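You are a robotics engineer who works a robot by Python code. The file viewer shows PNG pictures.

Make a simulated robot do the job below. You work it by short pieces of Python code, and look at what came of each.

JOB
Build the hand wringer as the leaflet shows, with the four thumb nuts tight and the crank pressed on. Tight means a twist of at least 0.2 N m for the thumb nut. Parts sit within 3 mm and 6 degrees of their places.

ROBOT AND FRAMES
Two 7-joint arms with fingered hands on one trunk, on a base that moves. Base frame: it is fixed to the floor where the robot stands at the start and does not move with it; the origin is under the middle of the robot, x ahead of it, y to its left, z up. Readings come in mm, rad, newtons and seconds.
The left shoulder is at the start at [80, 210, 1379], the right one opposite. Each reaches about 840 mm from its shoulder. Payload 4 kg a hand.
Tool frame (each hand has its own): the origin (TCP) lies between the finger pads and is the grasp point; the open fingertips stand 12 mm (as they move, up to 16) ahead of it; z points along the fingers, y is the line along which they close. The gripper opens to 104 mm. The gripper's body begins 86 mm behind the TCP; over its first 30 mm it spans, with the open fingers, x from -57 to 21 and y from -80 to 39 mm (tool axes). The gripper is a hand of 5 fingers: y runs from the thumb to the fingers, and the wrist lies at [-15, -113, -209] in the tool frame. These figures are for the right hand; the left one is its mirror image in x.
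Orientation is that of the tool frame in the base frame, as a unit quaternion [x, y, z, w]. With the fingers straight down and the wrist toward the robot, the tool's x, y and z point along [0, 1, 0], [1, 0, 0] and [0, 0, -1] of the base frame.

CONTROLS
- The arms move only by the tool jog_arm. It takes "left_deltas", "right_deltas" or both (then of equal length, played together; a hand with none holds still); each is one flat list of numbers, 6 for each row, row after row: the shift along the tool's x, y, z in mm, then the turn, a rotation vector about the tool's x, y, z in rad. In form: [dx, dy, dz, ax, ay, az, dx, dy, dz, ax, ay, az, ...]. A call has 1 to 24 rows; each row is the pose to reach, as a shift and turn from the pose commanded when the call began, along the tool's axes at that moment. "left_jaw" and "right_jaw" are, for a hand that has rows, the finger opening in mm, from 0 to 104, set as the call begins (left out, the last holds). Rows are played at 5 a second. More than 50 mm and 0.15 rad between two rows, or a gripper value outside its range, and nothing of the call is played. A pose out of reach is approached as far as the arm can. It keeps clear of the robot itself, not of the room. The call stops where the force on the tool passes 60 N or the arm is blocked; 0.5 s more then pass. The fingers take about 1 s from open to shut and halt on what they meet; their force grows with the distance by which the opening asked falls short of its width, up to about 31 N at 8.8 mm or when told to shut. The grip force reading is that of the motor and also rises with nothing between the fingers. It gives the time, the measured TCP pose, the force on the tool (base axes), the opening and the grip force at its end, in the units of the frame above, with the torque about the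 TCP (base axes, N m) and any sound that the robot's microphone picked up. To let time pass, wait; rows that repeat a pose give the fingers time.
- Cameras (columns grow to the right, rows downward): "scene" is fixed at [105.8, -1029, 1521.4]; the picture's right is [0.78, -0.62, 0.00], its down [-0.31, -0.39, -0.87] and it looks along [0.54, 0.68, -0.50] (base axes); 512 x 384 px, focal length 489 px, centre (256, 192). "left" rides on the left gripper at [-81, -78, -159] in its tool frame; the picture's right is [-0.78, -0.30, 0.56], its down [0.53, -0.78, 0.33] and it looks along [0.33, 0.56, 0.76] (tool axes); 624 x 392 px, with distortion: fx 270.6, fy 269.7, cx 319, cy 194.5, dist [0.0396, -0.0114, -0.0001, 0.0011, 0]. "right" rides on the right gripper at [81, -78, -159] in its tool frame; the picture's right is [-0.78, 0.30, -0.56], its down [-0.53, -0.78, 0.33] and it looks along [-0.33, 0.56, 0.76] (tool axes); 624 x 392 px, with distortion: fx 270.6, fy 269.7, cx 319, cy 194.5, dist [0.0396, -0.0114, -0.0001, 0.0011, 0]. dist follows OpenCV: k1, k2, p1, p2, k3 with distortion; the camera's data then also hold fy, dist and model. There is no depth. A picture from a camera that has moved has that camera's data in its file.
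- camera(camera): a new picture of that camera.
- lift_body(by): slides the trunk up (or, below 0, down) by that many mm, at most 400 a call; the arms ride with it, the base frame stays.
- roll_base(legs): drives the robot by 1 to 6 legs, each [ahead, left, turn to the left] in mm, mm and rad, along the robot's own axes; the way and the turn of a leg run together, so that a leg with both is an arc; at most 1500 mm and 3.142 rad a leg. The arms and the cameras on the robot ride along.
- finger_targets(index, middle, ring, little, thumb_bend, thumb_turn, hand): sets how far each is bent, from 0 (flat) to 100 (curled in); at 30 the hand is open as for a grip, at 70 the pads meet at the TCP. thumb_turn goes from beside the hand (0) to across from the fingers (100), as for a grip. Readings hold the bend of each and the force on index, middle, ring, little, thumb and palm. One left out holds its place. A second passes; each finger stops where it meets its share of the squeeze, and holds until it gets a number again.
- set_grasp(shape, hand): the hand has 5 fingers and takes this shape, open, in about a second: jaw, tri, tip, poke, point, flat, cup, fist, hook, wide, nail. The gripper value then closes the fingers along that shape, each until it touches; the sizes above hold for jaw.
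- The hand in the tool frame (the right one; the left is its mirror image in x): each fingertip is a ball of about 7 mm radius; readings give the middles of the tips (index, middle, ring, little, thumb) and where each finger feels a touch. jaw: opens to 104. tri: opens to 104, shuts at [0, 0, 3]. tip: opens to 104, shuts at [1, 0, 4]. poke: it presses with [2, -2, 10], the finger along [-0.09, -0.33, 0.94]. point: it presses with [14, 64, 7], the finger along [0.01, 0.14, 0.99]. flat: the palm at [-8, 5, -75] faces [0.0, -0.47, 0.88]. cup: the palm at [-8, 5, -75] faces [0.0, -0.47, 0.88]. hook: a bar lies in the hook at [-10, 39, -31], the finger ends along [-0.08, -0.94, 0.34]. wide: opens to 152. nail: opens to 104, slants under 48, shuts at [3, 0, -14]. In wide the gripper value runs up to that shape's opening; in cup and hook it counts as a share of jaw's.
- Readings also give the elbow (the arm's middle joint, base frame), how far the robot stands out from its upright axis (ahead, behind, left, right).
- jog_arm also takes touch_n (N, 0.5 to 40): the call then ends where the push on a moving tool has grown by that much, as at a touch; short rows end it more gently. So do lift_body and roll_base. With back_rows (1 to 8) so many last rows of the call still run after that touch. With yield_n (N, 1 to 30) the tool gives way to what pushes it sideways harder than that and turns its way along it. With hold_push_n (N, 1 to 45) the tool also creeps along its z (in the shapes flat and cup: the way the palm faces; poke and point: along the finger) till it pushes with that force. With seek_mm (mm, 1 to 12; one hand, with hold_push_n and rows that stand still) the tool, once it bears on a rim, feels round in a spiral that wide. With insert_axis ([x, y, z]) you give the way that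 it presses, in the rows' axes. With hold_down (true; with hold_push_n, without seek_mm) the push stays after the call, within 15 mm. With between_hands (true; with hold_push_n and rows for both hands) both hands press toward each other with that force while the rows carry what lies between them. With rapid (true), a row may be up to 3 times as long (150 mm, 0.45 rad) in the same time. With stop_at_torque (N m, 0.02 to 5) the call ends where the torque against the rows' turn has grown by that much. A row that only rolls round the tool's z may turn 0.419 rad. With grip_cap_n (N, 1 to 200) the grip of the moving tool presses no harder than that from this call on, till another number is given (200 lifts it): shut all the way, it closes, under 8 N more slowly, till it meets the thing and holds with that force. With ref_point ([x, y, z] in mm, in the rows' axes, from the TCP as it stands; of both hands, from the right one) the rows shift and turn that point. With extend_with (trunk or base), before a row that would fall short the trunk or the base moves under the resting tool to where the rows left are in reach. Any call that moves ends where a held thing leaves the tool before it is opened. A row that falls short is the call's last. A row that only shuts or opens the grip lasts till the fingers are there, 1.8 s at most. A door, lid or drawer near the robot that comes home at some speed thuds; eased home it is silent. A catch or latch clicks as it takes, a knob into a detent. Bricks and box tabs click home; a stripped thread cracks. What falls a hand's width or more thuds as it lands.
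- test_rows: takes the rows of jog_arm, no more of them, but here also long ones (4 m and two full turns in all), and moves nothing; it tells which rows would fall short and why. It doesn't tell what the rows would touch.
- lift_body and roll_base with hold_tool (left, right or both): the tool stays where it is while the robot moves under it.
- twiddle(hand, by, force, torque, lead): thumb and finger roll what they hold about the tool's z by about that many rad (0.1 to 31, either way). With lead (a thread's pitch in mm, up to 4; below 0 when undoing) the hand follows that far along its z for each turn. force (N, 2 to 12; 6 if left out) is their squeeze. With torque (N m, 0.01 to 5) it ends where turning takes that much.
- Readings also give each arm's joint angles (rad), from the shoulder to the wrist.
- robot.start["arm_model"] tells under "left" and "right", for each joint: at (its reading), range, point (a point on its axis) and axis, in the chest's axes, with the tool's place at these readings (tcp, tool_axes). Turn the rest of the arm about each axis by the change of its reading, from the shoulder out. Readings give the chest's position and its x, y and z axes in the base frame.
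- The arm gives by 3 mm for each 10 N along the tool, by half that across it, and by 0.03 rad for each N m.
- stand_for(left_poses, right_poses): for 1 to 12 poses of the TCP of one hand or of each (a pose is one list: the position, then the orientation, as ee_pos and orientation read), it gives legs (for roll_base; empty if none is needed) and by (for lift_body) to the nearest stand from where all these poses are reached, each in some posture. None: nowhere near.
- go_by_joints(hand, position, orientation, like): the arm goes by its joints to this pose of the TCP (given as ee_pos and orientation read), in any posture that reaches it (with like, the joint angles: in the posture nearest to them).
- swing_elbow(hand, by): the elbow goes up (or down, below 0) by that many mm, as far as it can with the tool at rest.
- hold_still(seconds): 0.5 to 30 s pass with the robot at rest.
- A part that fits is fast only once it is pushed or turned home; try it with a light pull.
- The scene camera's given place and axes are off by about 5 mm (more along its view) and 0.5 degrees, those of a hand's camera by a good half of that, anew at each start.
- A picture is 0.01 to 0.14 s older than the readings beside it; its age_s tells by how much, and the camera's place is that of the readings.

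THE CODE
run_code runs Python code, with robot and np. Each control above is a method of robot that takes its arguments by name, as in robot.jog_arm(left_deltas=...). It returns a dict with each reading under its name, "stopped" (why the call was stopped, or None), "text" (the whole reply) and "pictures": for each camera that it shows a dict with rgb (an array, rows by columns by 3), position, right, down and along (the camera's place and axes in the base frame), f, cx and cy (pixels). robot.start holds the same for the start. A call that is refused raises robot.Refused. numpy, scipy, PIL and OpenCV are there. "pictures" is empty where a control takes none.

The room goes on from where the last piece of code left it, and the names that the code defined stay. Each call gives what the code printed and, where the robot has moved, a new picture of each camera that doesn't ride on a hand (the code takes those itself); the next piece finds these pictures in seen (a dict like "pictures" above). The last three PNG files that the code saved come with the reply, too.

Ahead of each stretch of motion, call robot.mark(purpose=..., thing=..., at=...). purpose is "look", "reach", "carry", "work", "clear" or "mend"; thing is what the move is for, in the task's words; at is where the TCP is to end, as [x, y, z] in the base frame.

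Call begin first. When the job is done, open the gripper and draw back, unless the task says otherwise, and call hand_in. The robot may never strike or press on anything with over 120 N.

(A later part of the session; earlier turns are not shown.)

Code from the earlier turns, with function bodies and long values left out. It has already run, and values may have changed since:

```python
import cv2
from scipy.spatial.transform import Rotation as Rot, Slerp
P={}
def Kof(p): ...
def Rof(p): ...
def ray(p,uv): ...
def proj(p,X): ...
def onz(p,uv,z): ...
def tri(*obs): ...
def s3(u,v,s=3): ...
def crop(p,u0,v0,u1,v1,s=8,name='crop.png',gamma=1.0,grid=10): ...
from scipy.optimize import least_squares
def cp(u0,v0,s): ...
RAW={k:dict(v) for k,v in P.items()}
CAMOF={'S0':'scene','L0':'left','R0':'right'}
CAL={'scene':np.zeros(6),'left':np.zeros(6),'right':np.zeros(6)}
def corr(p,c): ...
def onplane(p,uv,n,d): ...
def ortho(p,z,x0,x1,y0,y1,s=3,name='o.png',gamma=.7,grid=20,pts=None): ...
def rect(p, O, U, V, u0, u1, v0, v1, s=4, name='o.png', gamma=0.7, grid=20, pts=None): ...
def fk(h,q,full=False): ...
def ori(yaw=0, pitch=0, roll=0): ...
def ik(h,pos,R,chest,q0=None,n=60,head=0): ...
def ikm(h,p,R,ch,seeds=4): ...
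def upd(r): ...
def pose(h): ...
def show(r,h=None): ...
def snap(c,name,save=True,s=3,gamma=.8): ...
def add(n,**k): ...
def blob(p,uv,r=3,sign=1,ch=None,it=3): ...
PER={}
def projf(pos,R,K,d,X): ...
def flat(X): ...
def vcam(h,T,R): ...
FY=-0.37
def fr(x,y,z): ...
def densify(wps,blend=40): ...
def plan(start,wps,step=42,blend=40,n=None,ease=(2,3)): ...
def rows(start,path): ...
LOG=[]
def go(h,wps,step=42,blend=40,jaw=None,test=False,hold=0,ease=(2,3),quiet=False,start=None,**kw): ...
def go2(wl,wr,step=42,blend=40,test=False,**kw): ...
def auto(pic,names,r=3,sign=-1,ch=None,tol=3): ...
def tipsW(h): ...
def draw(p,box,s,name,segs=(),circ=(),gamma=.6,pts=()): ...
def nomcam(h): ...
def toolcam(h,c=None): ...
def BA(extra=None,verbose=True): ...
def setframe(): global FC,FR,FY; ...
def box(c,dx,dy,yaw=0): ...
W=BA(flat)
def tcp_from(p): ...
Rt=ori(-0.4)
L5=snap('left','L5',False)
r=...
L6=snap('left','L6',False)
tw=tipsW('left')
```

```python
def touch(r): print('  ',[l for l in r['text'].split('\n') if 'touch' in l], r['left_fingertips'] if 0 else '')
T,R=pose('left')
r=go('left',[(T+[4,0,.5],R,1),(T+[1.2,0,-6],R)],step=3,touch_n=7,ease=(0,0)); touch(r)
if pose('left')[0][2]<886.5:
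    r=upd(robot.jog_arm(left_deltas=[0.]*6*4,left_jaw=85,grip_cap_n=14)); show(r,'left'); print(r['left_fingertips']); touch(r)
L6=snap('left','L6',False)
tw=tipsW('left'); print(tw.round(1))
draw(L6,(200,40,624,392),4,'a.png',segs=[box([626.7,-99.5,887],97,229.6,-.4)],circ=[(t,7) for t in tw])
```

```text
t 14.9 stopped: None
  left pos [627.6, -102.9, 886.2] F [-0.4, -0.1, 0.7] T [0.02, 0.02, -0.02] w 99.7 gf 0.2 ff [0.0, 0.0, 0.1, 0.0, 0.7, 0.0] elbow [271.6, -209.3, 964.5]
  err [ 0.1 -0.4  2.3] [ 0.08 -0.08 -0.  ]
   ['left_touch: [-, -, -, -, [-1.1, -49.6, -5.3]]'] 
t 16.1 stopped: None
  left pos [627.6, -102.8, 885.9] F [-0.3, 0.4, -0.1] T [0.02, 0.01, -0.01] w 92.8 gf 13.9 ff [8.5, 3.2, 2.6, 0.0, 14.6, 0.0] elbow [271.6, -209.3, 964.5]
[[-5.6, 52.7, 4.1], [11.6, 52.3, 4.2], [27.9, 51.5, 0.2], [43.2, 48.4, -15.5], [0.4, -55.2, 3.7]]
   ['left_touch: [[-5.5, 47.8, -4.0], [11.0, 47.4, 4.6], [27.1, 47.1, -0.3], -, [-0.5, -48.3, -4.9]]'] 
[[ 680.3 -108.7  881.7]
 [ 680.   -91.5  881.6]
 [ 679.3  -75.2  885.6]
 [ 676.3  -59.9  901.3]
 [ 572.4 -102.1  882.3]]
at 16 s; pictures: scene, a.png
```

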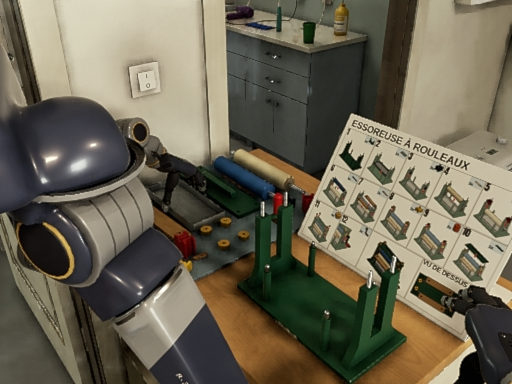

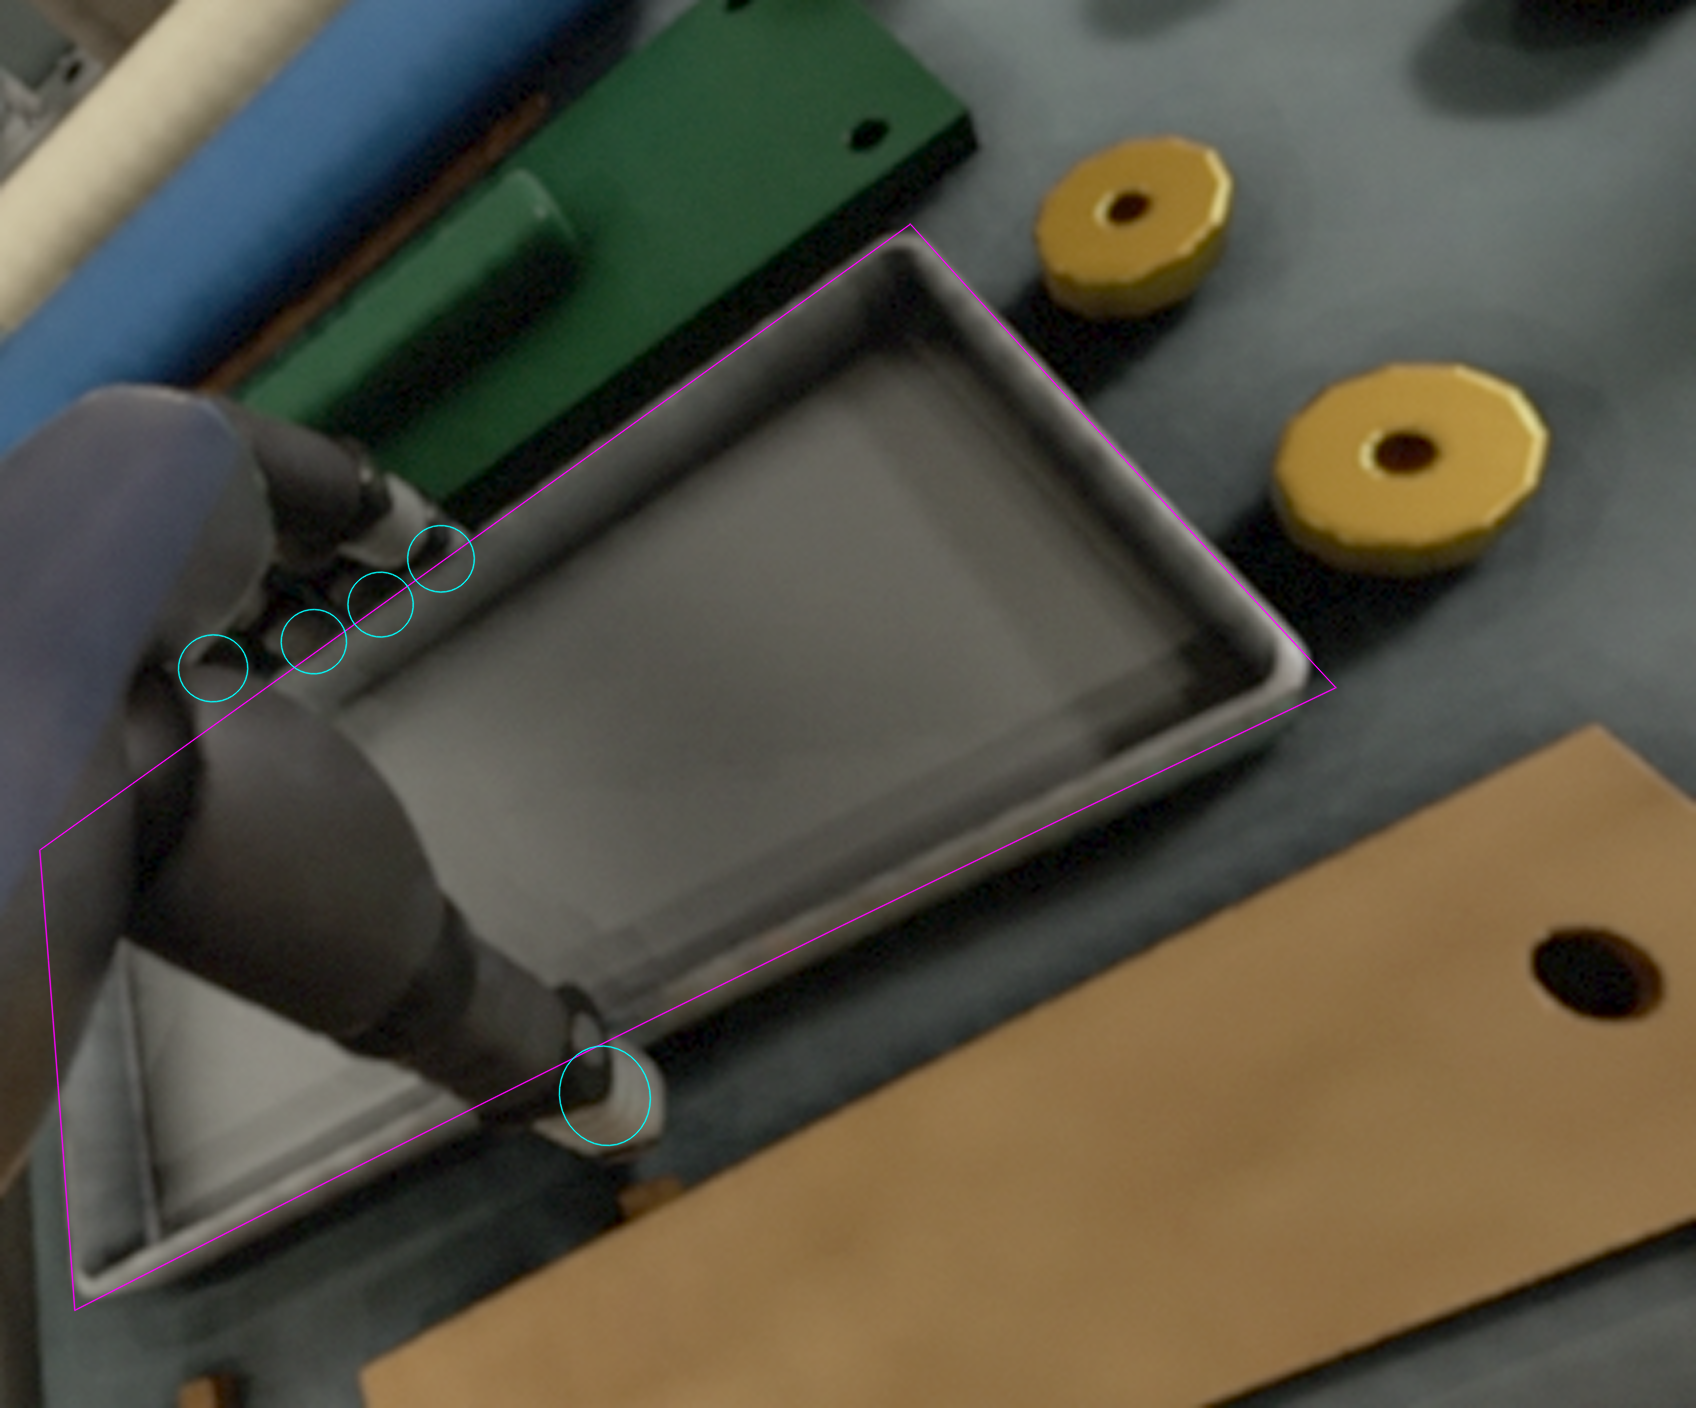

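```python
robot.mark(purpose='carry',thing='drip tray',at=[620,-577,892])
T,R=pose('left')
r=go('left',[(T+[0,0,110],R,60),([622,-260,1102],ori(FY),70),([620,-577,1102],ori(FY),15),([620,-577,1085],ori(FY))],step=40); touch(r)
L7=snap('left','L7'); R4=snap('right','R4')
```

```text
t 20.7 stopped: None
  left pos [617.9, -577.0, 1082.0] F [0.2, -0.2, -1.4] T [0.0, -0.01, 0.0] w 92.1 gf 14.4 ff [8.4, 3.4, 1.3, 0.1, 12.8, 0.0] elbow [342.9, -404.0, 1084.4]
  err [-2.1  0.  -3. ] [-0.   -0.16 -0.47]
   ['left_touch: [[-6.0, 46.6, -3.3], [11.8, 47.3, 3.5], [28.1, 47.0, 1.5], -, [-0.8, -49.0, -3.5]]']
at 21 s; pictures: scene, left.png, right.png
```

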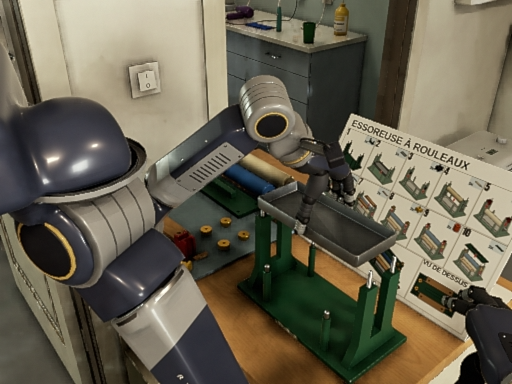

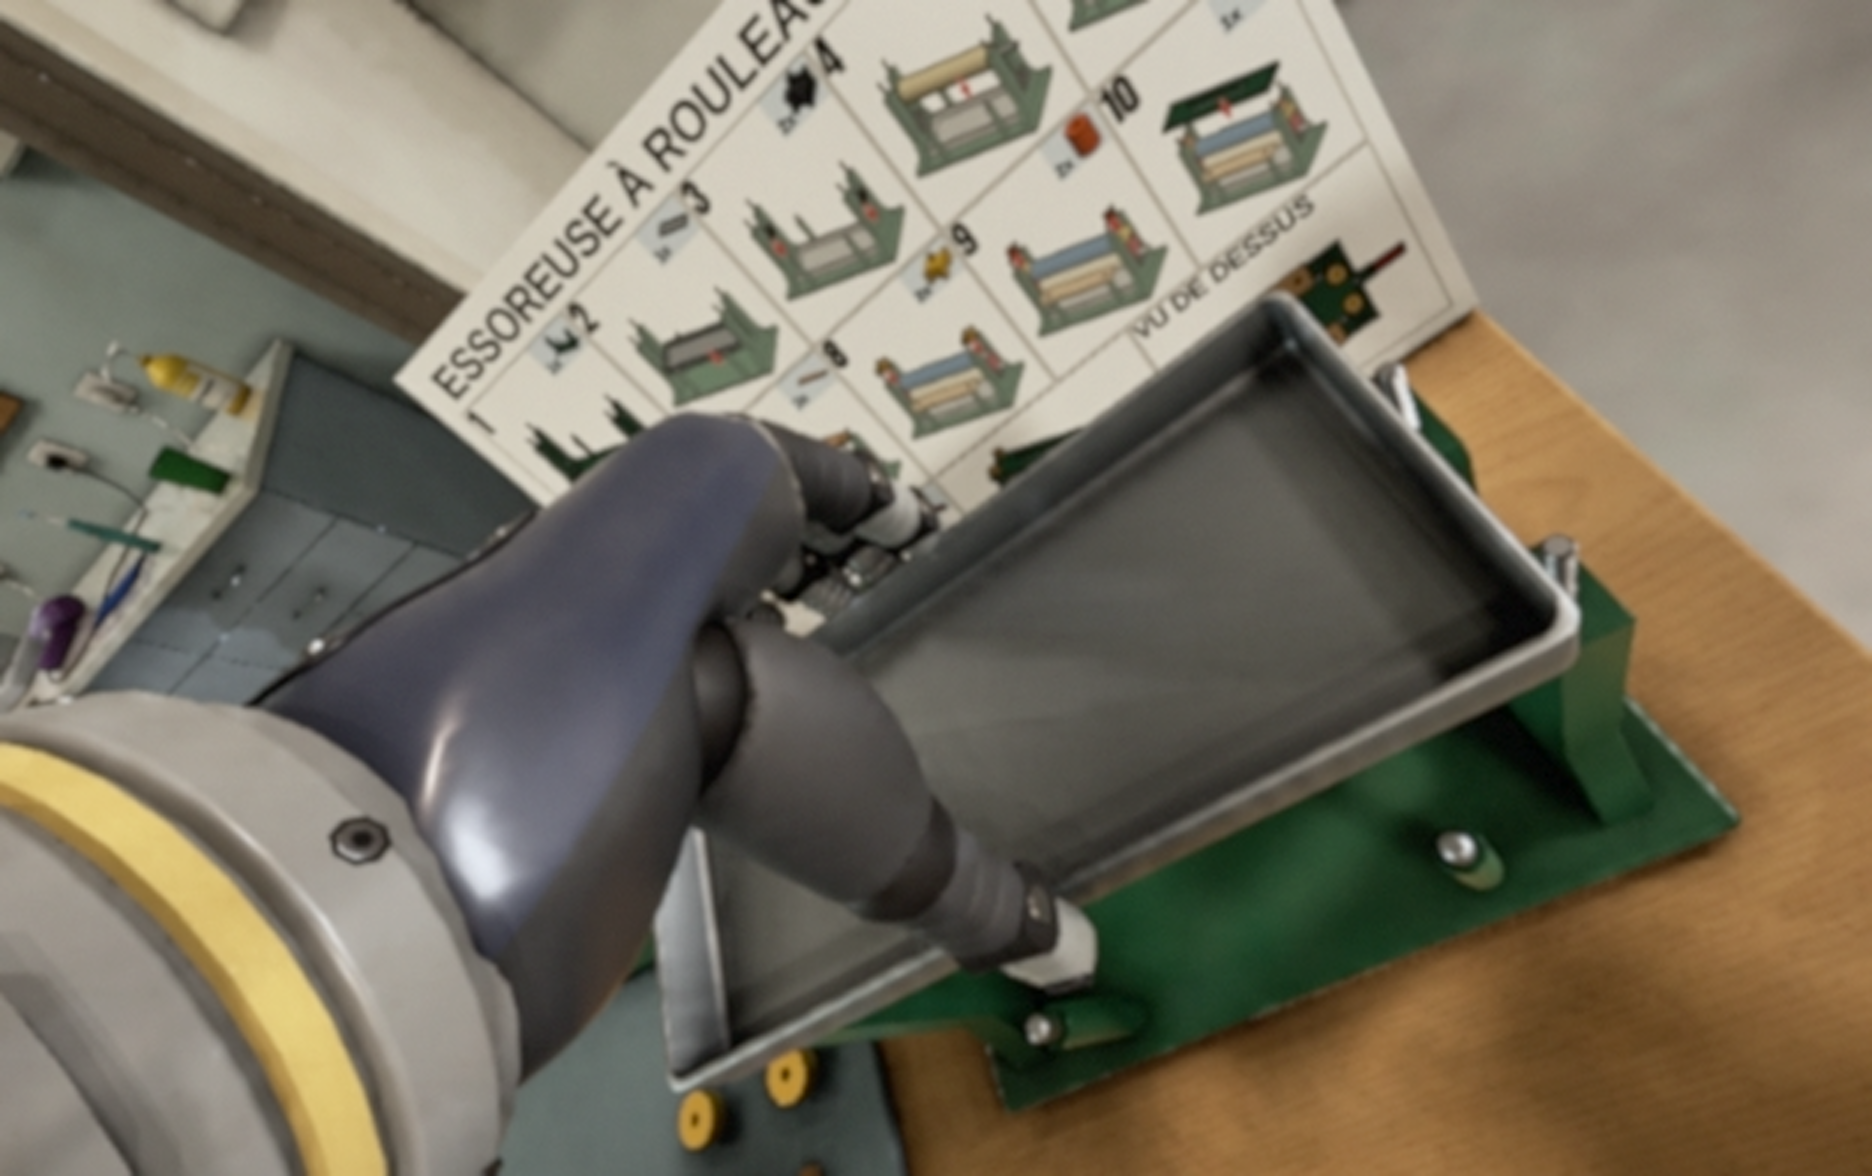

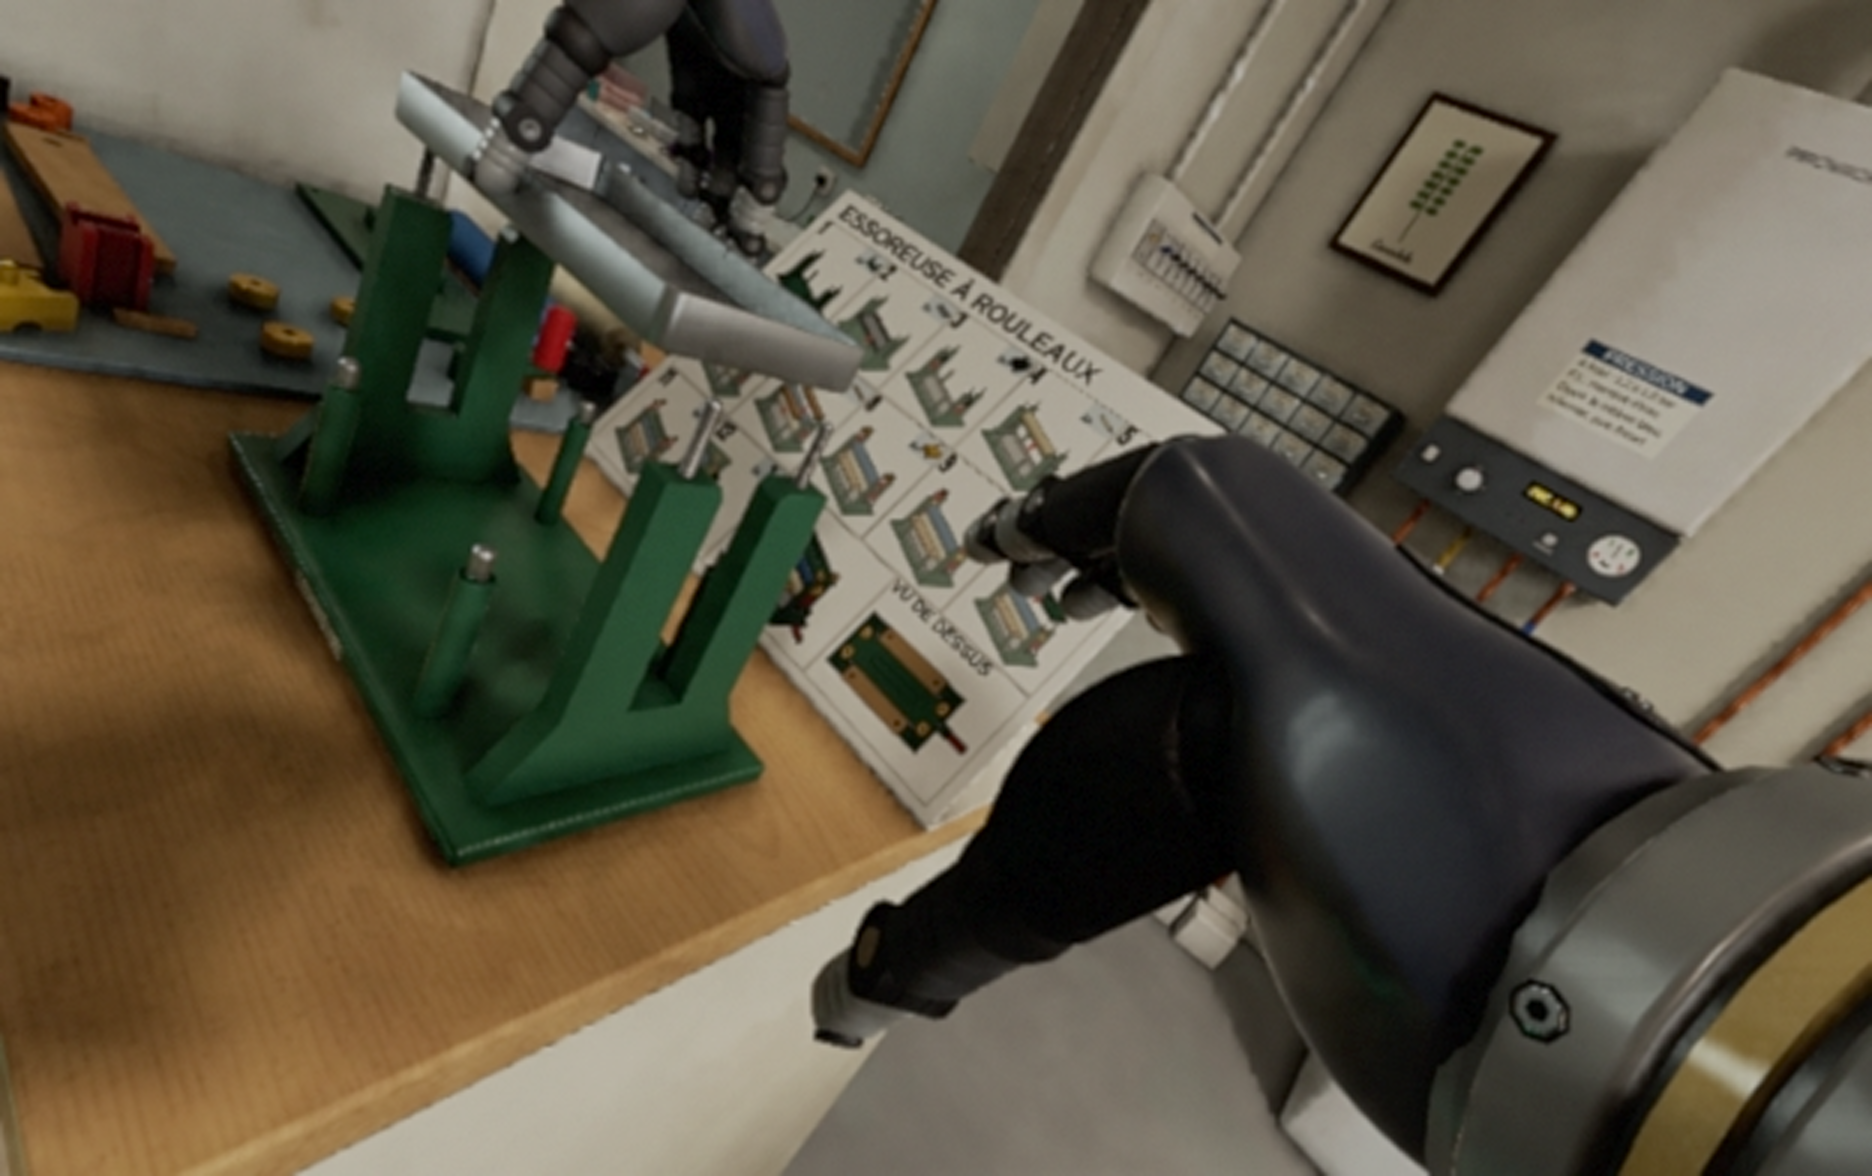

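```python
S2=snap('scene','S2',False)
def frame_segs():
    sg=[]
    for sy in(1,-1):
        for sx in(1,-1):
            sg.append([fr(sx*a,sy*125+b,1028) for a,b in[(17,7.5),(39.5,7.5),(39.5,-7.5),(17,-7.5),(17,7.5)]])
            sg.append([fr(sx*27.6,sy*125,z) for z in(1028,1057)])
            sg.append([fr(sx*57.8,sy*75,z) for z in(943,957.5)])
            for b in(7.5,-7.5): sg.append([fr(sx*14,sy*125+b,z) for z in(1022,915)])
        for b in(7.5,-7.5): sg.append([fr(sx*14,sy*125+b,915) for sx in(1,-1)])
    sg.append([fr(a*73.5,b*149,870.3) for a,b in[(1,1),(1,-1),(-1,-1),(-1,1),(1,1)]])
    return sg
def xf(T,R,sg): return [np.array(T)+np.array(s,float)@R.T for s in sg]
traym=[box([0,0,0],97,229.6),box([0,0,-22],97,229.6)]
Tt,Rtr=np.array([617.9,-573.6,1085.]),np.eye(3)
draw(L7,(200,80,624,392),4,'a.png',segs=frame_segs()+xf(Tt,Rtr,traym))
draw(R4,(100,10,300,200),8,'b.png',segs=frame_segs()+xf(Tt,Rtr,traym))
draw(S2,(245,165,410,300),9,'c.png',segs=frame_segs()+xf(Tt,Rtr,traym))
```

```text
at 21 s; pictures: a.png, b.png, c.png
```

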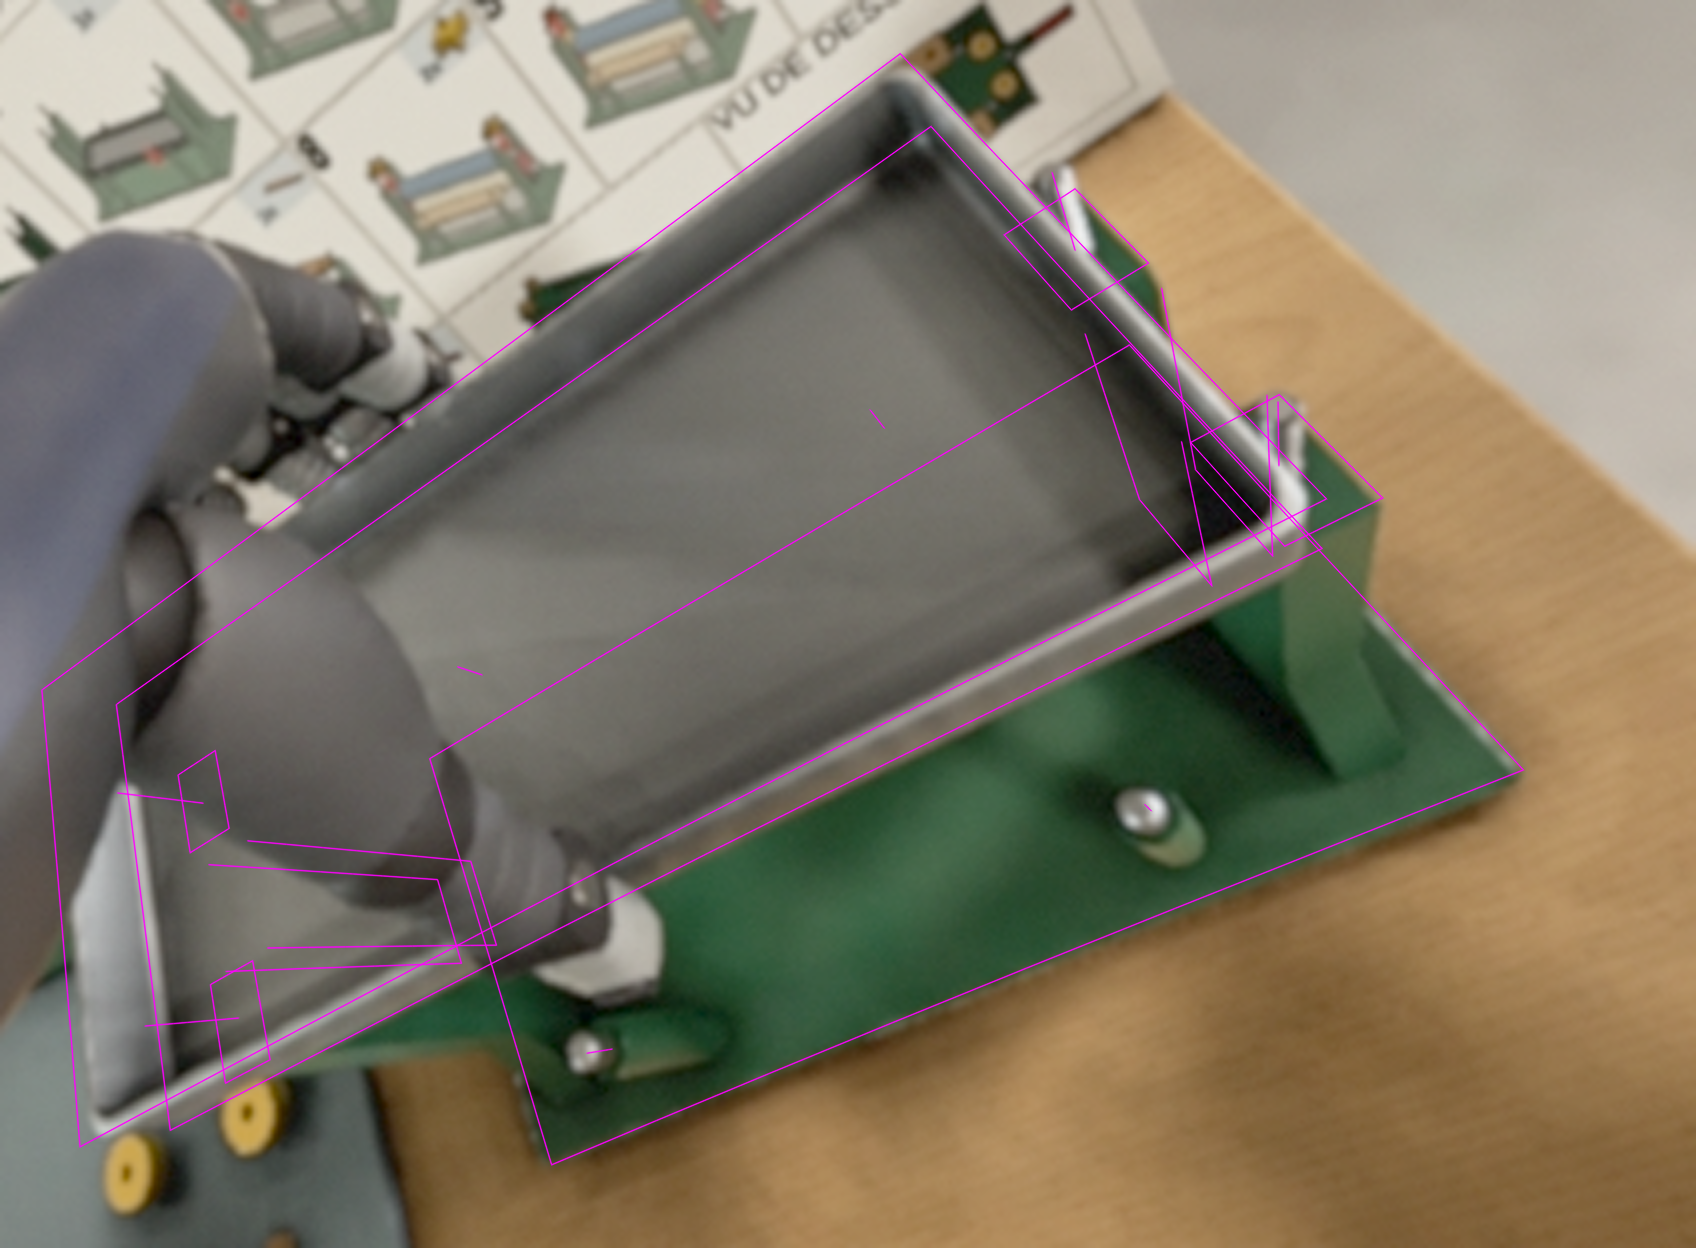

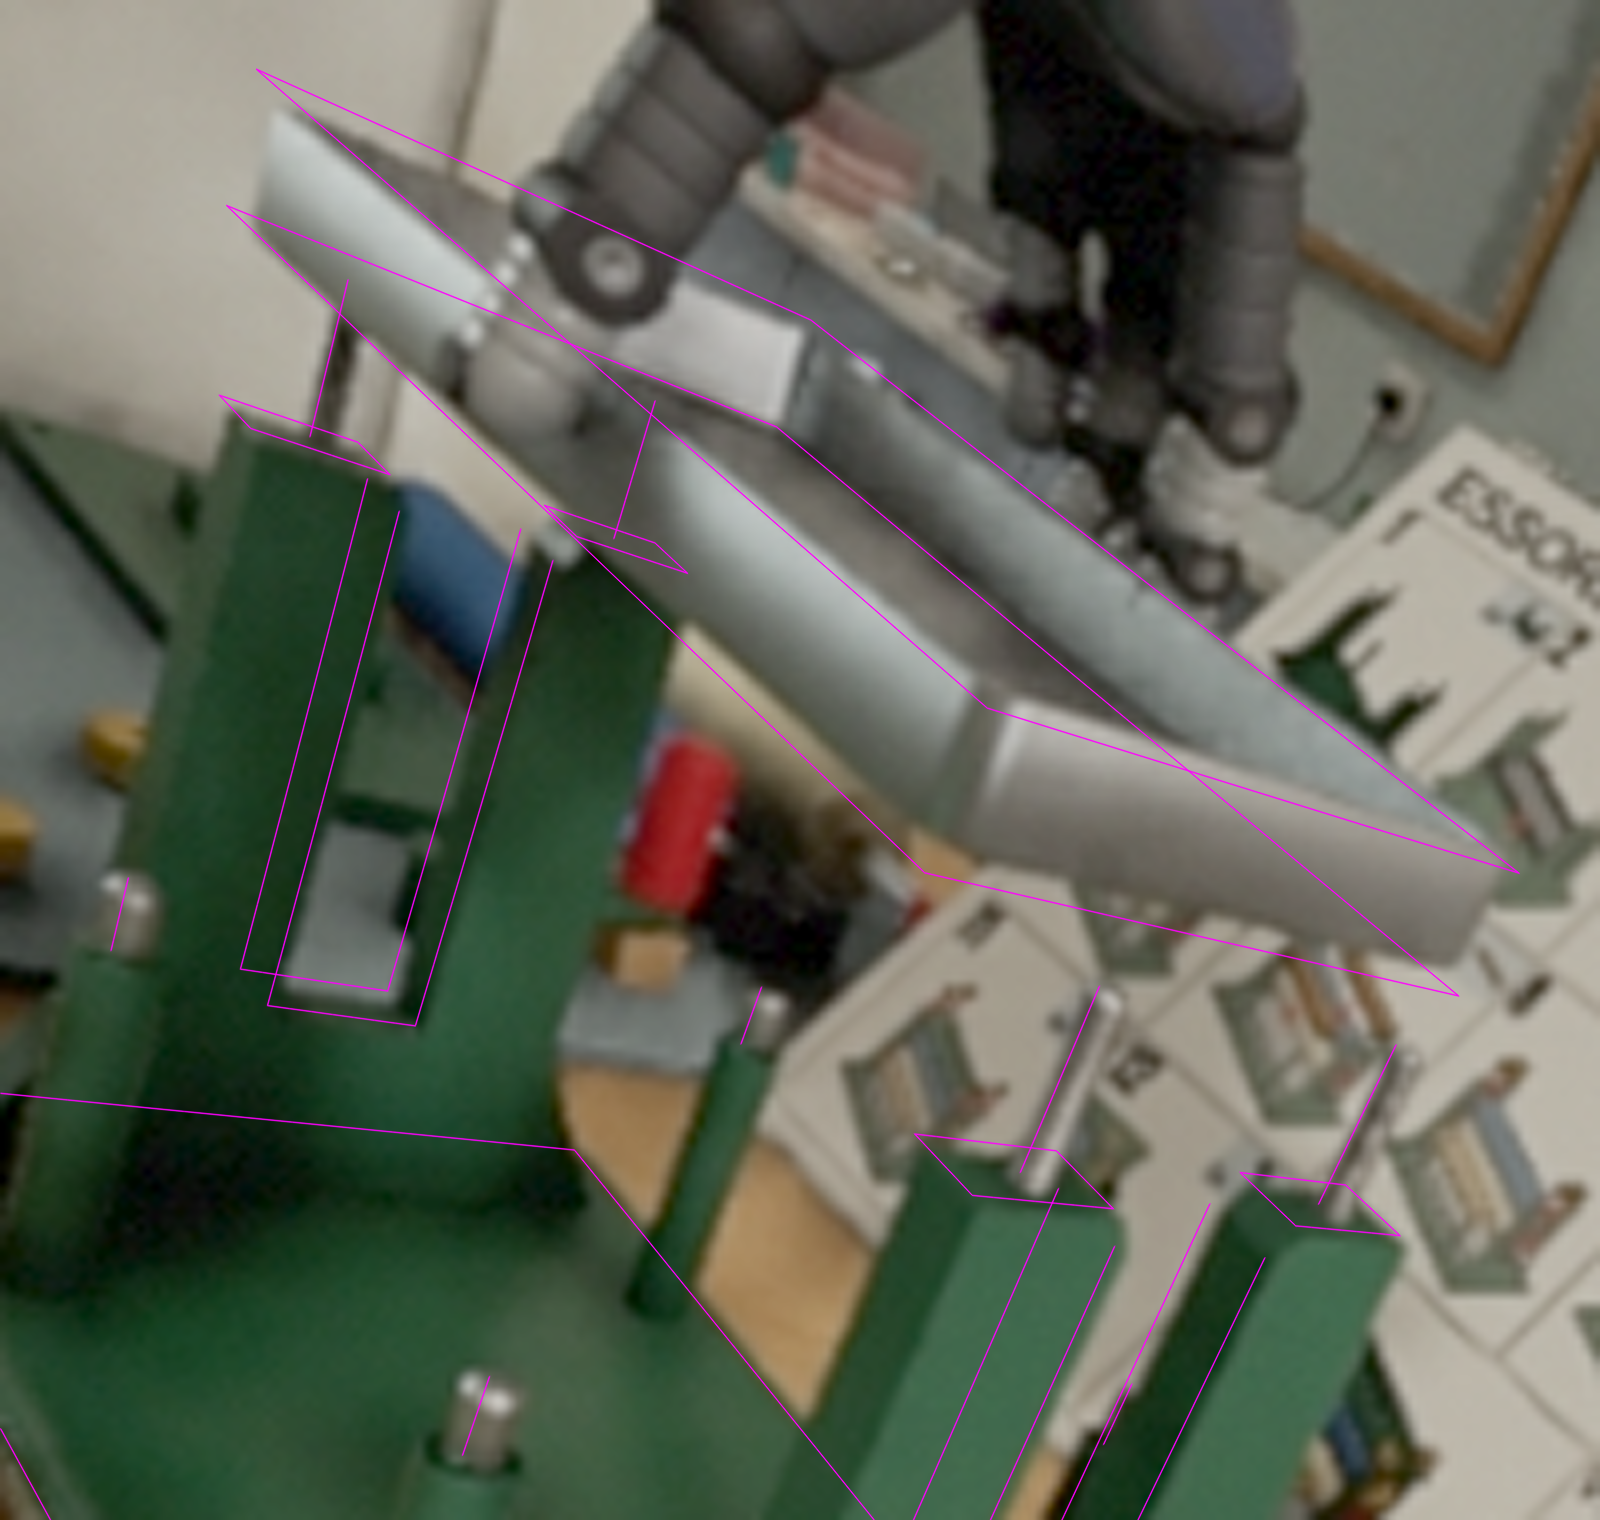

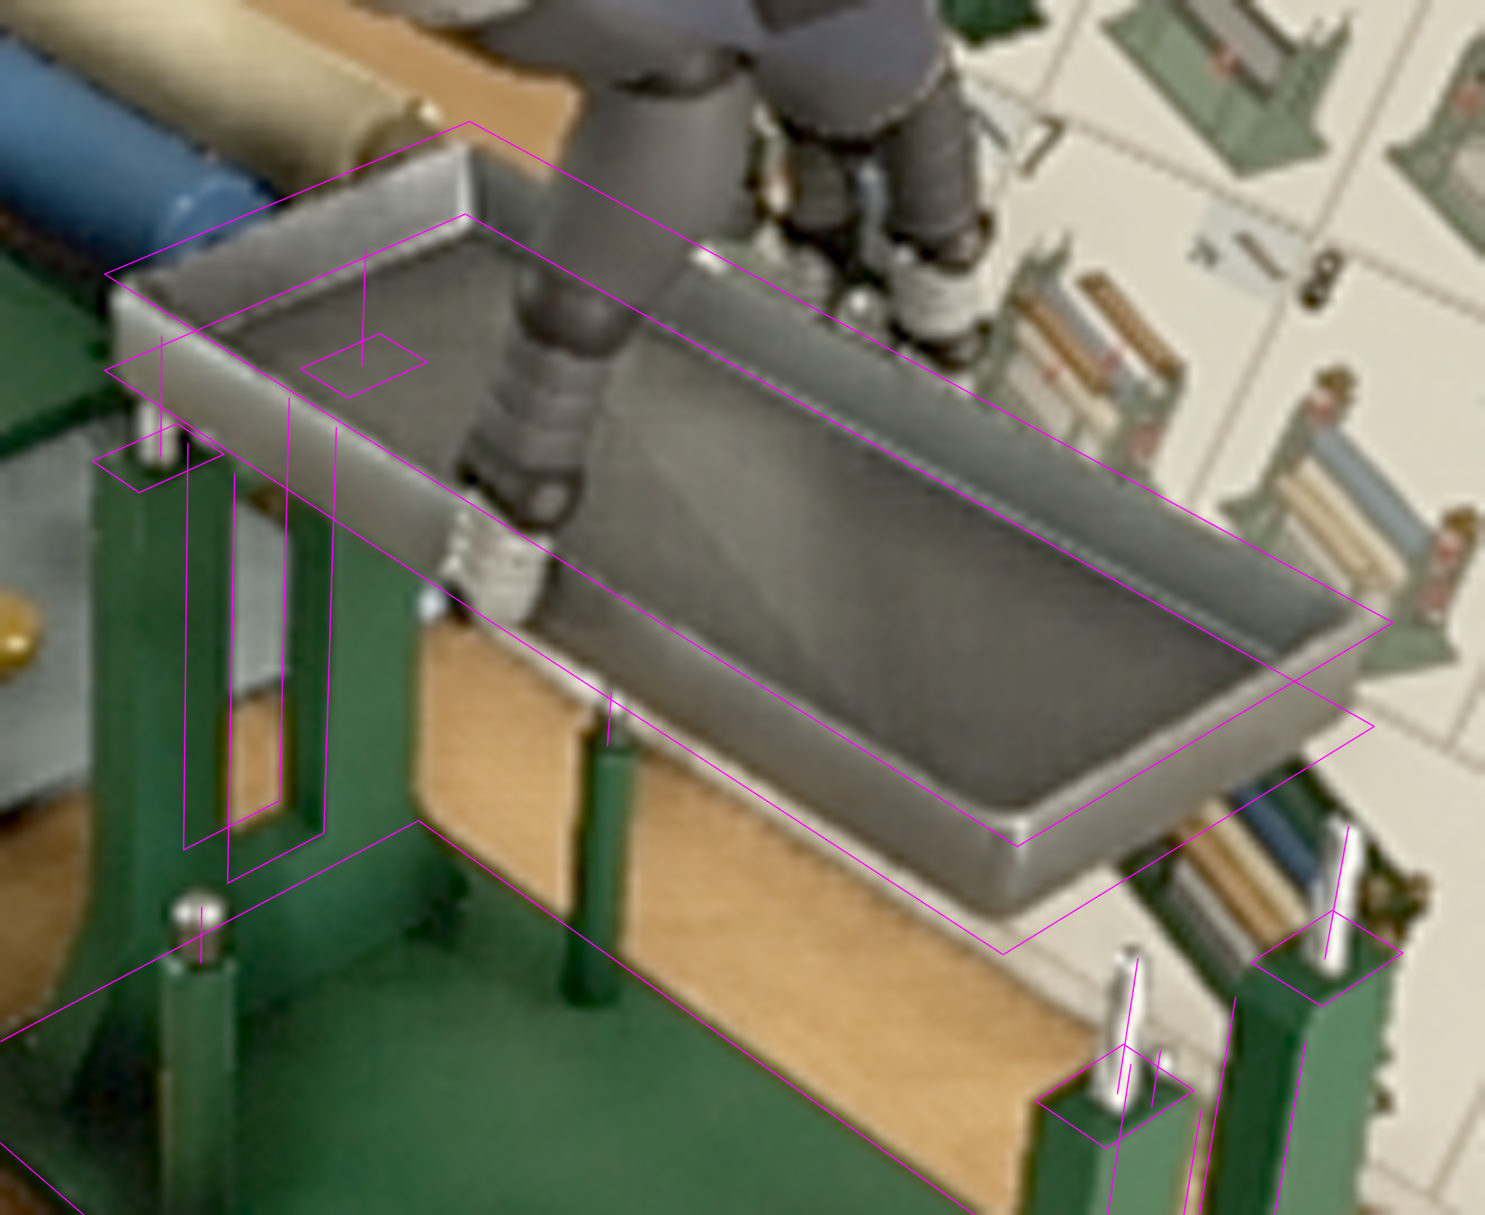

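```python
from scipy.ndimage import map_coordinates, gaussian_filter
def pj(p,X): return projf(p['position'],Rof(p),*Kof(p),np.array(X,float))
def track(pic,ref,names,win=15):
    g=lambda p:cv2.cvtColor(p['rgb'],cv2.COLOR_RGB2GRAY)
    a=pj(P[ref],[W[n] for n in names]).astype('f4'); b,s,e=cv2.calcOpticalFlowPyrLK(g(P[ref]),g(P[pic]),a.reshape(-1,1,2),None,winSize=(win,win),maxLevel=1)
    return {n:u for n,u,ok in zip(names,b.reshape(-1,2),s.ravel()) if ok}
def reg(pic,obs,sd=(.7,.7,.7,.004,.004,.004),verbose=True):
    c=P[pic]['cam']; X=np.array([W[n] if isinstance(n,str) else n for n in obs]); U=np.array(list(obs.values()))
    def res(x): return np.r_[(pj(corr(RAW[pic],CAL[c]+x),X)-U).ravel()/.35,x/sd]
    s=least_squares(res,np.zeros(6),loss='cauchy',f_scale=2,x_scale=sd); PER[pic]=s.x; P[pic]=corr(RAW[pic],CAL[c]+s.x); P[pic]['cam']=c; globals()[pic]=P[pic]
    if verbose: print(pic,s.x.round(4).tolist(),{str(n):e.round(1).tolist() for n,e in zip(obs,pj(P[pic],X)-U) if np.abs(e).max()>.5})
    return P[pic]
RN=['pstNL','pstNR','pstFL','baseNR','baseFR','baseNL','lf1','lf2','lf3','lf4','nut2','nut4','sRNb','sRFb']
reg('R4',track('R4','R2',RN))
g7=cp(200,80,4)
reg('L7',{'pstNL':g7(588,1053),'pstNR':g7(1141,808),'nut2':blob(L7,g7(125,1173),3,-1),'nut4':blob(L7,g7(247,1112),3,-1),'lf3':blob(L7,g7(981,44),4,1,[1,0,0]),'lf4':blob(L7,g7(1004,84),4,1,[1,0,0]),'baseNR':g7(1523,772),'sRFt':g7(1052,180),'sRNt':g7(1278,407)})
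def edgefit(model,x0,sd,views,rng=(3,2,1.5),n=14,verbose=True,minG=3):
    # model(x)-> dict name:(A,B); views: list of (pic,name,t0,t1[,polarity])
    x=np.array(x0,float); x0=x.copy(); sd=np.array(sd,float)
    for R_ in rng:
        M=model(x); meas=[]
        for v in views:
            p=P[v[0]]; A,B=M[v[1]]; img=p.setdefault('f',gaussian_filter(np.sqrt(p['rgb'].astype(float))*16,(.4,.4,0)))
            L=np.linalg.norm(pj(p,A+(B-A)*v[2])-pj(p,A+(B-A)*v[3])); ts=np.linspace(v[2],v[3],int(np.clip(L/2,3,n)))
            U=pj(p,A+ts[:,None]*(B-A)); D=pj(p,A+(ts[:,None]+.01)*(B-A))-U; D/=np.linalg.norm(D,axis=1)[:,None]; N=D[:,::-1]*[1,-1]
            ss=np.arange(-R_-.5,R_+.51,.1)
            for t,u,nn in zip(ts,U,N):
                q=u+ss[:,None]*nn
                if q.min()<1 or q[:,0].max()>img.shape[1]-2 or q[:,1].max()>img.shape[0]-2: continue
                pr=np.stack([map_coordinates(img[...,c],[q[:,1],q[:,0]],order=1) for c in range(3)],1); G=np.linalg.norm(pr[10:]-pr[:-10],axis=1); k=np.argmax(G*(1-.15*(ss[5:-5]/R_)**2))
                if G[k]>minG and 0<k<len(G)-1:
                    w=np.clip(G-.75*G[k],0,None)*(np.abs(np.arange(len(G))-k)<=10); meas.append((v[0],v[1],t,u+nn*(w@ss[5:-5])/w.sum(),nn))
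        def res(y):
            M=model(y); return np.r_[[(pj(P[a],M[b][0]+t*(M[b][1]-M[b][0]))-u)@nn/.5 for a,b,t,u,nn in meas],(y-x0)/sd]
        s=least_squares(res,x,loss='cauchy',f_scale=1.5,x_scale=sd); x=s.x
    if verbose:
        r=s.fun[:len(meas)]*.5; out={}
        for m,e in zip(meas,r): out.setdefault(m[0]+':'+m[1],[]).append(e)
        print('x',x.round(2).tolist(),'sd',np.sqrt(np.diag(np.linalg.inv(s.jac.T@s.jac))).round(2).tolist()); print({k:(round(float(np.median(v)),1),round(float(np.std(v)),1)) for k,v in out.items()})
    return x
def rv(d): return Rot.from_rotvec(np.radians(d)).as_matrix()
def tray_model(x):
    T,R=x[:3],rv(x[3:6]); a,b,h=x[6]/2,x[7]/2,x[8]; f=lambda *v:T+R@np.array(v)
    return {'Nt':(f(-a,b,0),f(-a,-b,0)),'Ft':(f(a,b,0),f(a,-b,0)),'Lt':(f(-a,b,0),f(a,b,0)),'Rt':(f(-a,-b,0),f(a,-b,0)),
            'Nb':(f(-a,b,-h),f(-a,-b,-h)),'Rb':(f(-a,-b,-h),f(a,-b,-h))}
vw=[('L7','Ft',.55,.95),('L7','Rt',.15,.9),('L7','Lt',.08,.35),('L7','Nb',.62,.95),('L7','Nb',.05,.35),('R4','Nb',.05,.95),('R4','Rb',.1,.9),('R4','Ft',.6,.95),('R4','Lt',.08,.35),('S2','Nb',.1,.95),('S2','Rb',.1,.9),('S2','Ft',.6,.95),('S2','Lt',.1,.9)]
x=edgefit(tray_model,[617.9,-573.6,1085,-1.2,0,0,97,229.6,20],[3,3,3,2,2,2,.5,.5,2],vw)
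XT=x
draw(L7,(200,80,624,392),4,'a.png',segs=frame_segs()+list(tray_model(x).values()))
print(tcp_from(L7)[0],pose('left')[0],Rot.from_matrix(tcp_from(L7)[1]@pose('left')[1].T).as_rotvec())
```

```text
R4 [-0.9762, -0.4026, 0.5362, -0.0024, 0.001, -0.0002] {'pstNL': [0.5, -0.0], 'pstFL': [0.2, -0.8], 'baseNL': [14.2, -39.0], 'nut2': [-0.2, 0.7]}
L7 [-0.4607, -0.7148, 0.2838, 0.0033, -0.0024, 0.0017] {'pstNL': [-1.6, 0.1], 'nut4': [0.5, 0.0], 'baseNR': [-2.5, 0.2], 'sRFt': [0.7, -1.9]}
Traceback (most recent call last):
  File "code31", line 48, in <module>
    x=edgefit(tray_model,[617.9,-573.6,1085,-1.2,0,0,97,229.6,20],[3,3,3,2,2,2,.5,.5,2],vw)
  File "code31", line 30, in edgefit
    if q.min()<1 or q[:,0].max()>img.shape[1]-2 or q[:,1].max()>img.shape[0]-2: continue
                                 ^^^^^^^^^
AttributeError: 'float' object has no attribute 'shape'
at 21 s; pictures: none, as the robot has not moved
```

```python
def edgefit(model,x0,sd,views,rng=(3,2,1.5),n=14,verbose=True,minG=3):
    x=np.array(x0,float); x0=x.copy(); sd=np.array(sd,float); IM={}
    for R_ in rng:
        M=model(x); meas=[]
        for v in views:
            p=P[v[0]]; A,B=M[v[1]]
            if v[0] not in IM: IM[v[0]]=gaussian_filter(np.sqrt(p['rgb'].astype(float))*16,(.4,.4,0))
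            img=IM[v[0]]
            L=np.linalg.norm(pj(p,A+(B-A)*v[2])-pj(p,A+(B-A)*v[3])); ts=np.linspace(v[2],v[3],int(np.clip(L/2,3,n)))
            U=pj(p,A+ts[:,None]*(B-A)); D=pj(p,A+(ts[:,None]+.01)*(B-A))-U; D/=np.linalg.norm(D,axis=1)[:,None]; N=D[:,::-1]*[1,-1]
            ss=np.arange(-R_-.5,R_+.51,.1)
            for t,u,nn in zip(ts,U,N):
                q=u+ss[:,None]*nn
                if q.min()<1 or q[:,0].max()>img.shape[1]-2 or q[:,1].max()>img.shape[0]-2: continue
                pr=np.stack([map_coordinates(img[...,c],[q[:,1],q[:,0]],order=1) for c in range(3)],1); G=np.linalg.norm(pr[10:]-pr[:-10],axis=1); k=np.argmax(G*(1-.15*(ss[5:-5]/R_)**2))
                if G[k]>minG and 0<k<len(G)-1:
                    w=np.clip(G-.75*G[k],0,None)*(np.abs(np.arange(len(G))-k)<=10); meas.append((v[0],v[1],t,u+nn*(w@ss[5:-5])/w.sum(),nn))
        def res(y):
            M=model(y); return np.r_[[(pj(P[a],M[b][0]+t*(M[b][1]-M[b][0]))-u)@nn/.5 for a,b,t,u,nn in meas],(y-x0)/sd]
        s=least_squares(res,x,loss='cauchy',f_scale=1.5,x_scale=sd); x=s.x
    if verbose:
        r=s.fun[:len(meas)]*.5; out={}
        for m,e in zip(meas,r): out.setdefault(m[0]+':'+m[1],[]).append(e)
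        print('x',x.round(2).tolist(),'sd',np.sqrt(np.diag(np.linalg.inv(s.jac.T@s.jac))).round(2).tolist()); print({k:(round(float(np.median(v)),1),round(float(np.std(v)),1)) for k,v in out.items()})
    return x
for n,uv in {'pstNL':g7(588,1053),'pstNR':g7(1141,808),'nut2':blob(L7,g7(125,1173),3,-1),'nut4':blob(L7,g7(247,1112),3,-1),'lf3':blob(L7,g7(981,44),4,1,[1,0,0]),'lf4':blob(L7,g7(1004,84),4,1,[1,0,0]),'sRFt':g7(1052,178),'sRNt':g7(1278,407)}.items(): add(n,L7=uv)
CAMOF['L7']='left'; W=BA(flat); setframe()
reg('R4',track('R4','R2',[n for n in RN if n!='baseNL']))
x=edgefit(tray_model,[617.9,-573.6,1085,-1.2,0,0,97,229.6,20],[3,3,3,2,2,2,.5,.5,2],vw)
XT=x
draw(L7,(200,80,624,392),4,'a.png',segs=frame_segs()+list(tray_model(x).values()))
print(tcp_from(L7)[0],pose('left')[0],Rot.from_matrix(tcp_from(L7)[1]@pose('left')[1].T).as_rotvec())
```

```text
S0 rms 0.31 [('baseNL', [-0.5, -1.0]), ('baseNR', [-0.4, 1.2])] 
L0 rms 0.11 [] [-0.1828, 0.1777, -0.1359, 0.0004, 0.0011, -0.0007]
R0 rms 0.15 [] [0.0693, -0.0956, -0.9842, -0.0007, 0.0007, -0.0003]
L1 rms 0.25 [] [-0.0835, -0.0491, -0.2896, -0.001, -0.0001, -0.0009]
R1 rms 0.27 [] [-0.0514, -0.3301, 0.6122, 0.0001, 0.0006, -0.001]
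L2 rms 0.11 [] [0.5096, -0.3013, 0.8547, -0.0008, -0.0005, 0.0004]
L3 rms 0.06 [] [-0.146, -0.2862, -0.0493, -0.0004, 0.0004, 0.0007]
R2 rms 0.34 [('lf2', [0.9, 0.5])] [-0.2818, 0.2161, 0.1317, 0.0002, -0.0005, 0.0015]
L4 rms 0.05 [] [0.5539, 0.6662, -0.4029, 0.0004, -0.0008, -0.0007]
L7 rms 0.35 [('pstNL', [-1.1, 0.0])] [-0.2374, -0.2576, -0.0971, 0.0013, -0.0009, 0.0009]
left tips [[-0.7, 0.3], [-0.0, 0.4], [0.2, 0.6], [-1.1, -1.7]]
right tips [[-0.1, -0.3], [0.6, 0.4], [0.0, 1.0], [0.6, -0.9]]
{'scene': [-0.7138, -0.2039, 1.8837, 0.0061, -0.0094, -0.006], 'left': [-0.7918, 5.3667, -5.936, 0.0038, -0.0048, -0.002], 'right': [1.2305, 1.6772, -1.6512, -0.0009, 0.0041, 0.0002]}
{'nut1': [654.9, -238.3, 883.1], 'nut2': [600.1, -238.1, 883.1], 'nut3': [654.5, -308.3, 883.0], 'nut4': [599.9, -307.9, 883.1], 'b1L': [533.6, -64.1, 884.0], 'b1R': [542.2, -213.7, 883.9], 'b2L': [482.9, -99.6, 877.1], 'b2R': [482.3, -249.5, 877.1], 'pNR': [705.3, -220.8, 878.7], 'pFR': [761.4, -221.2, 878.7], 'pNL': [707.0, 29.7, 878.7], 'pFL': [763.3, 29.2, 878.7], 'matR': [456.3, -351.9, 862.9], 'or2': [528.9, -23.4, 889.3], 'swI': [642.6, 58.7, 1161.1], 'swO': [641.7, 55.2, 1138.2], 'baseNL': [547.6, -423.6, 870.3], 'sLNt': [592.8, -448.4, 1057.0], 'sLNb': [592.5, -448.8, 1027.8], 'sLFt': [647.8, -449.0, 1057.2], 'sLFb': [648.3, -448.9, 1028.3], 'sRNt': [591.5, -698.4, 1057.0], 'sRNb': [591.6, -698.6, 1027.8], 'sRFt': [647.0, -698.7, 1056.6], 'sRFb': [647.4, -699.2, 1028.1], 'pstNL': [562.0, -497.7, 957.4], 'pstFL': [677.3, -499.6, 957.5], 'pstNR': [561.1, -647.7, 957.6], 'pstFR': [677.2, -649.4, 957.4], 'baseNR': [545.8, -721.1, 870.6], 'baseFR': [692.9, -721.3, 870.8], 'lf1': [794.7, -670.6, 911.3], 'lf2': [785.6, -670.2, 897.9], 'lf3': [796.0, -744.1, 910.9], 'lf4': [787.6, -744.0, 896.6],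 'or1': [543.1, 18.1, 889.2]}
sd cal [0.6215, 0.5417, 0.9164, 0.0017, 0.0021, 0.0015, 0.5858, 0.6463, 0.9976, 0.002, 0.0017, 0.0014] sd pt [0.81 0.62 0.96]
[ 619.70346114 -573.69353125    0.        ] -0.22472753524852426
R4 [-1.0396, -0.369, 0.5127, -0.0025, 0.0013, -0.0002] {'pstNL': [0.5, -0.0], 'pstFL': [0.2, -0.8], 'nut2': [-0.1, 0.7]}
x [616.54, -574.0, 1085.27, -1.28, -0.16, -0.55, 96.43, 228.2, 20.25] sd [0.17, 0.18, 0.23, 0.13, 0.28, 0.07, 0.31, 0.4, 0.41]
{'L7:Ft': (0.0, 0.4), 'L7:Rt': (0.0, 0.3), 'L7:Lt': (-0.1, 0.4), 'L7:Nb': (0.0, 0.3), 'R4:Nb': (-0.1, 0.4), 'R4:Rb': (0.6, 0.5), 'R4:Ft': (-0.3, 0.5), 'R4:Lt': (-0.0, 0.2), 'S2:Nb': (-0.4, 0.5), 'S2:Rb': (-0.4, 0.3), 'S2:Ft': (0.3, 0.4), 'S2:Lt': (0.2, 0.3)}
[ 616.8698547  -576.76944075 1083.5044536 ] [ 617.9 -577.  1082. ] [-0.00053987 -0.00050326 -0.00139811]
at 21 s; pictures: a.png
```

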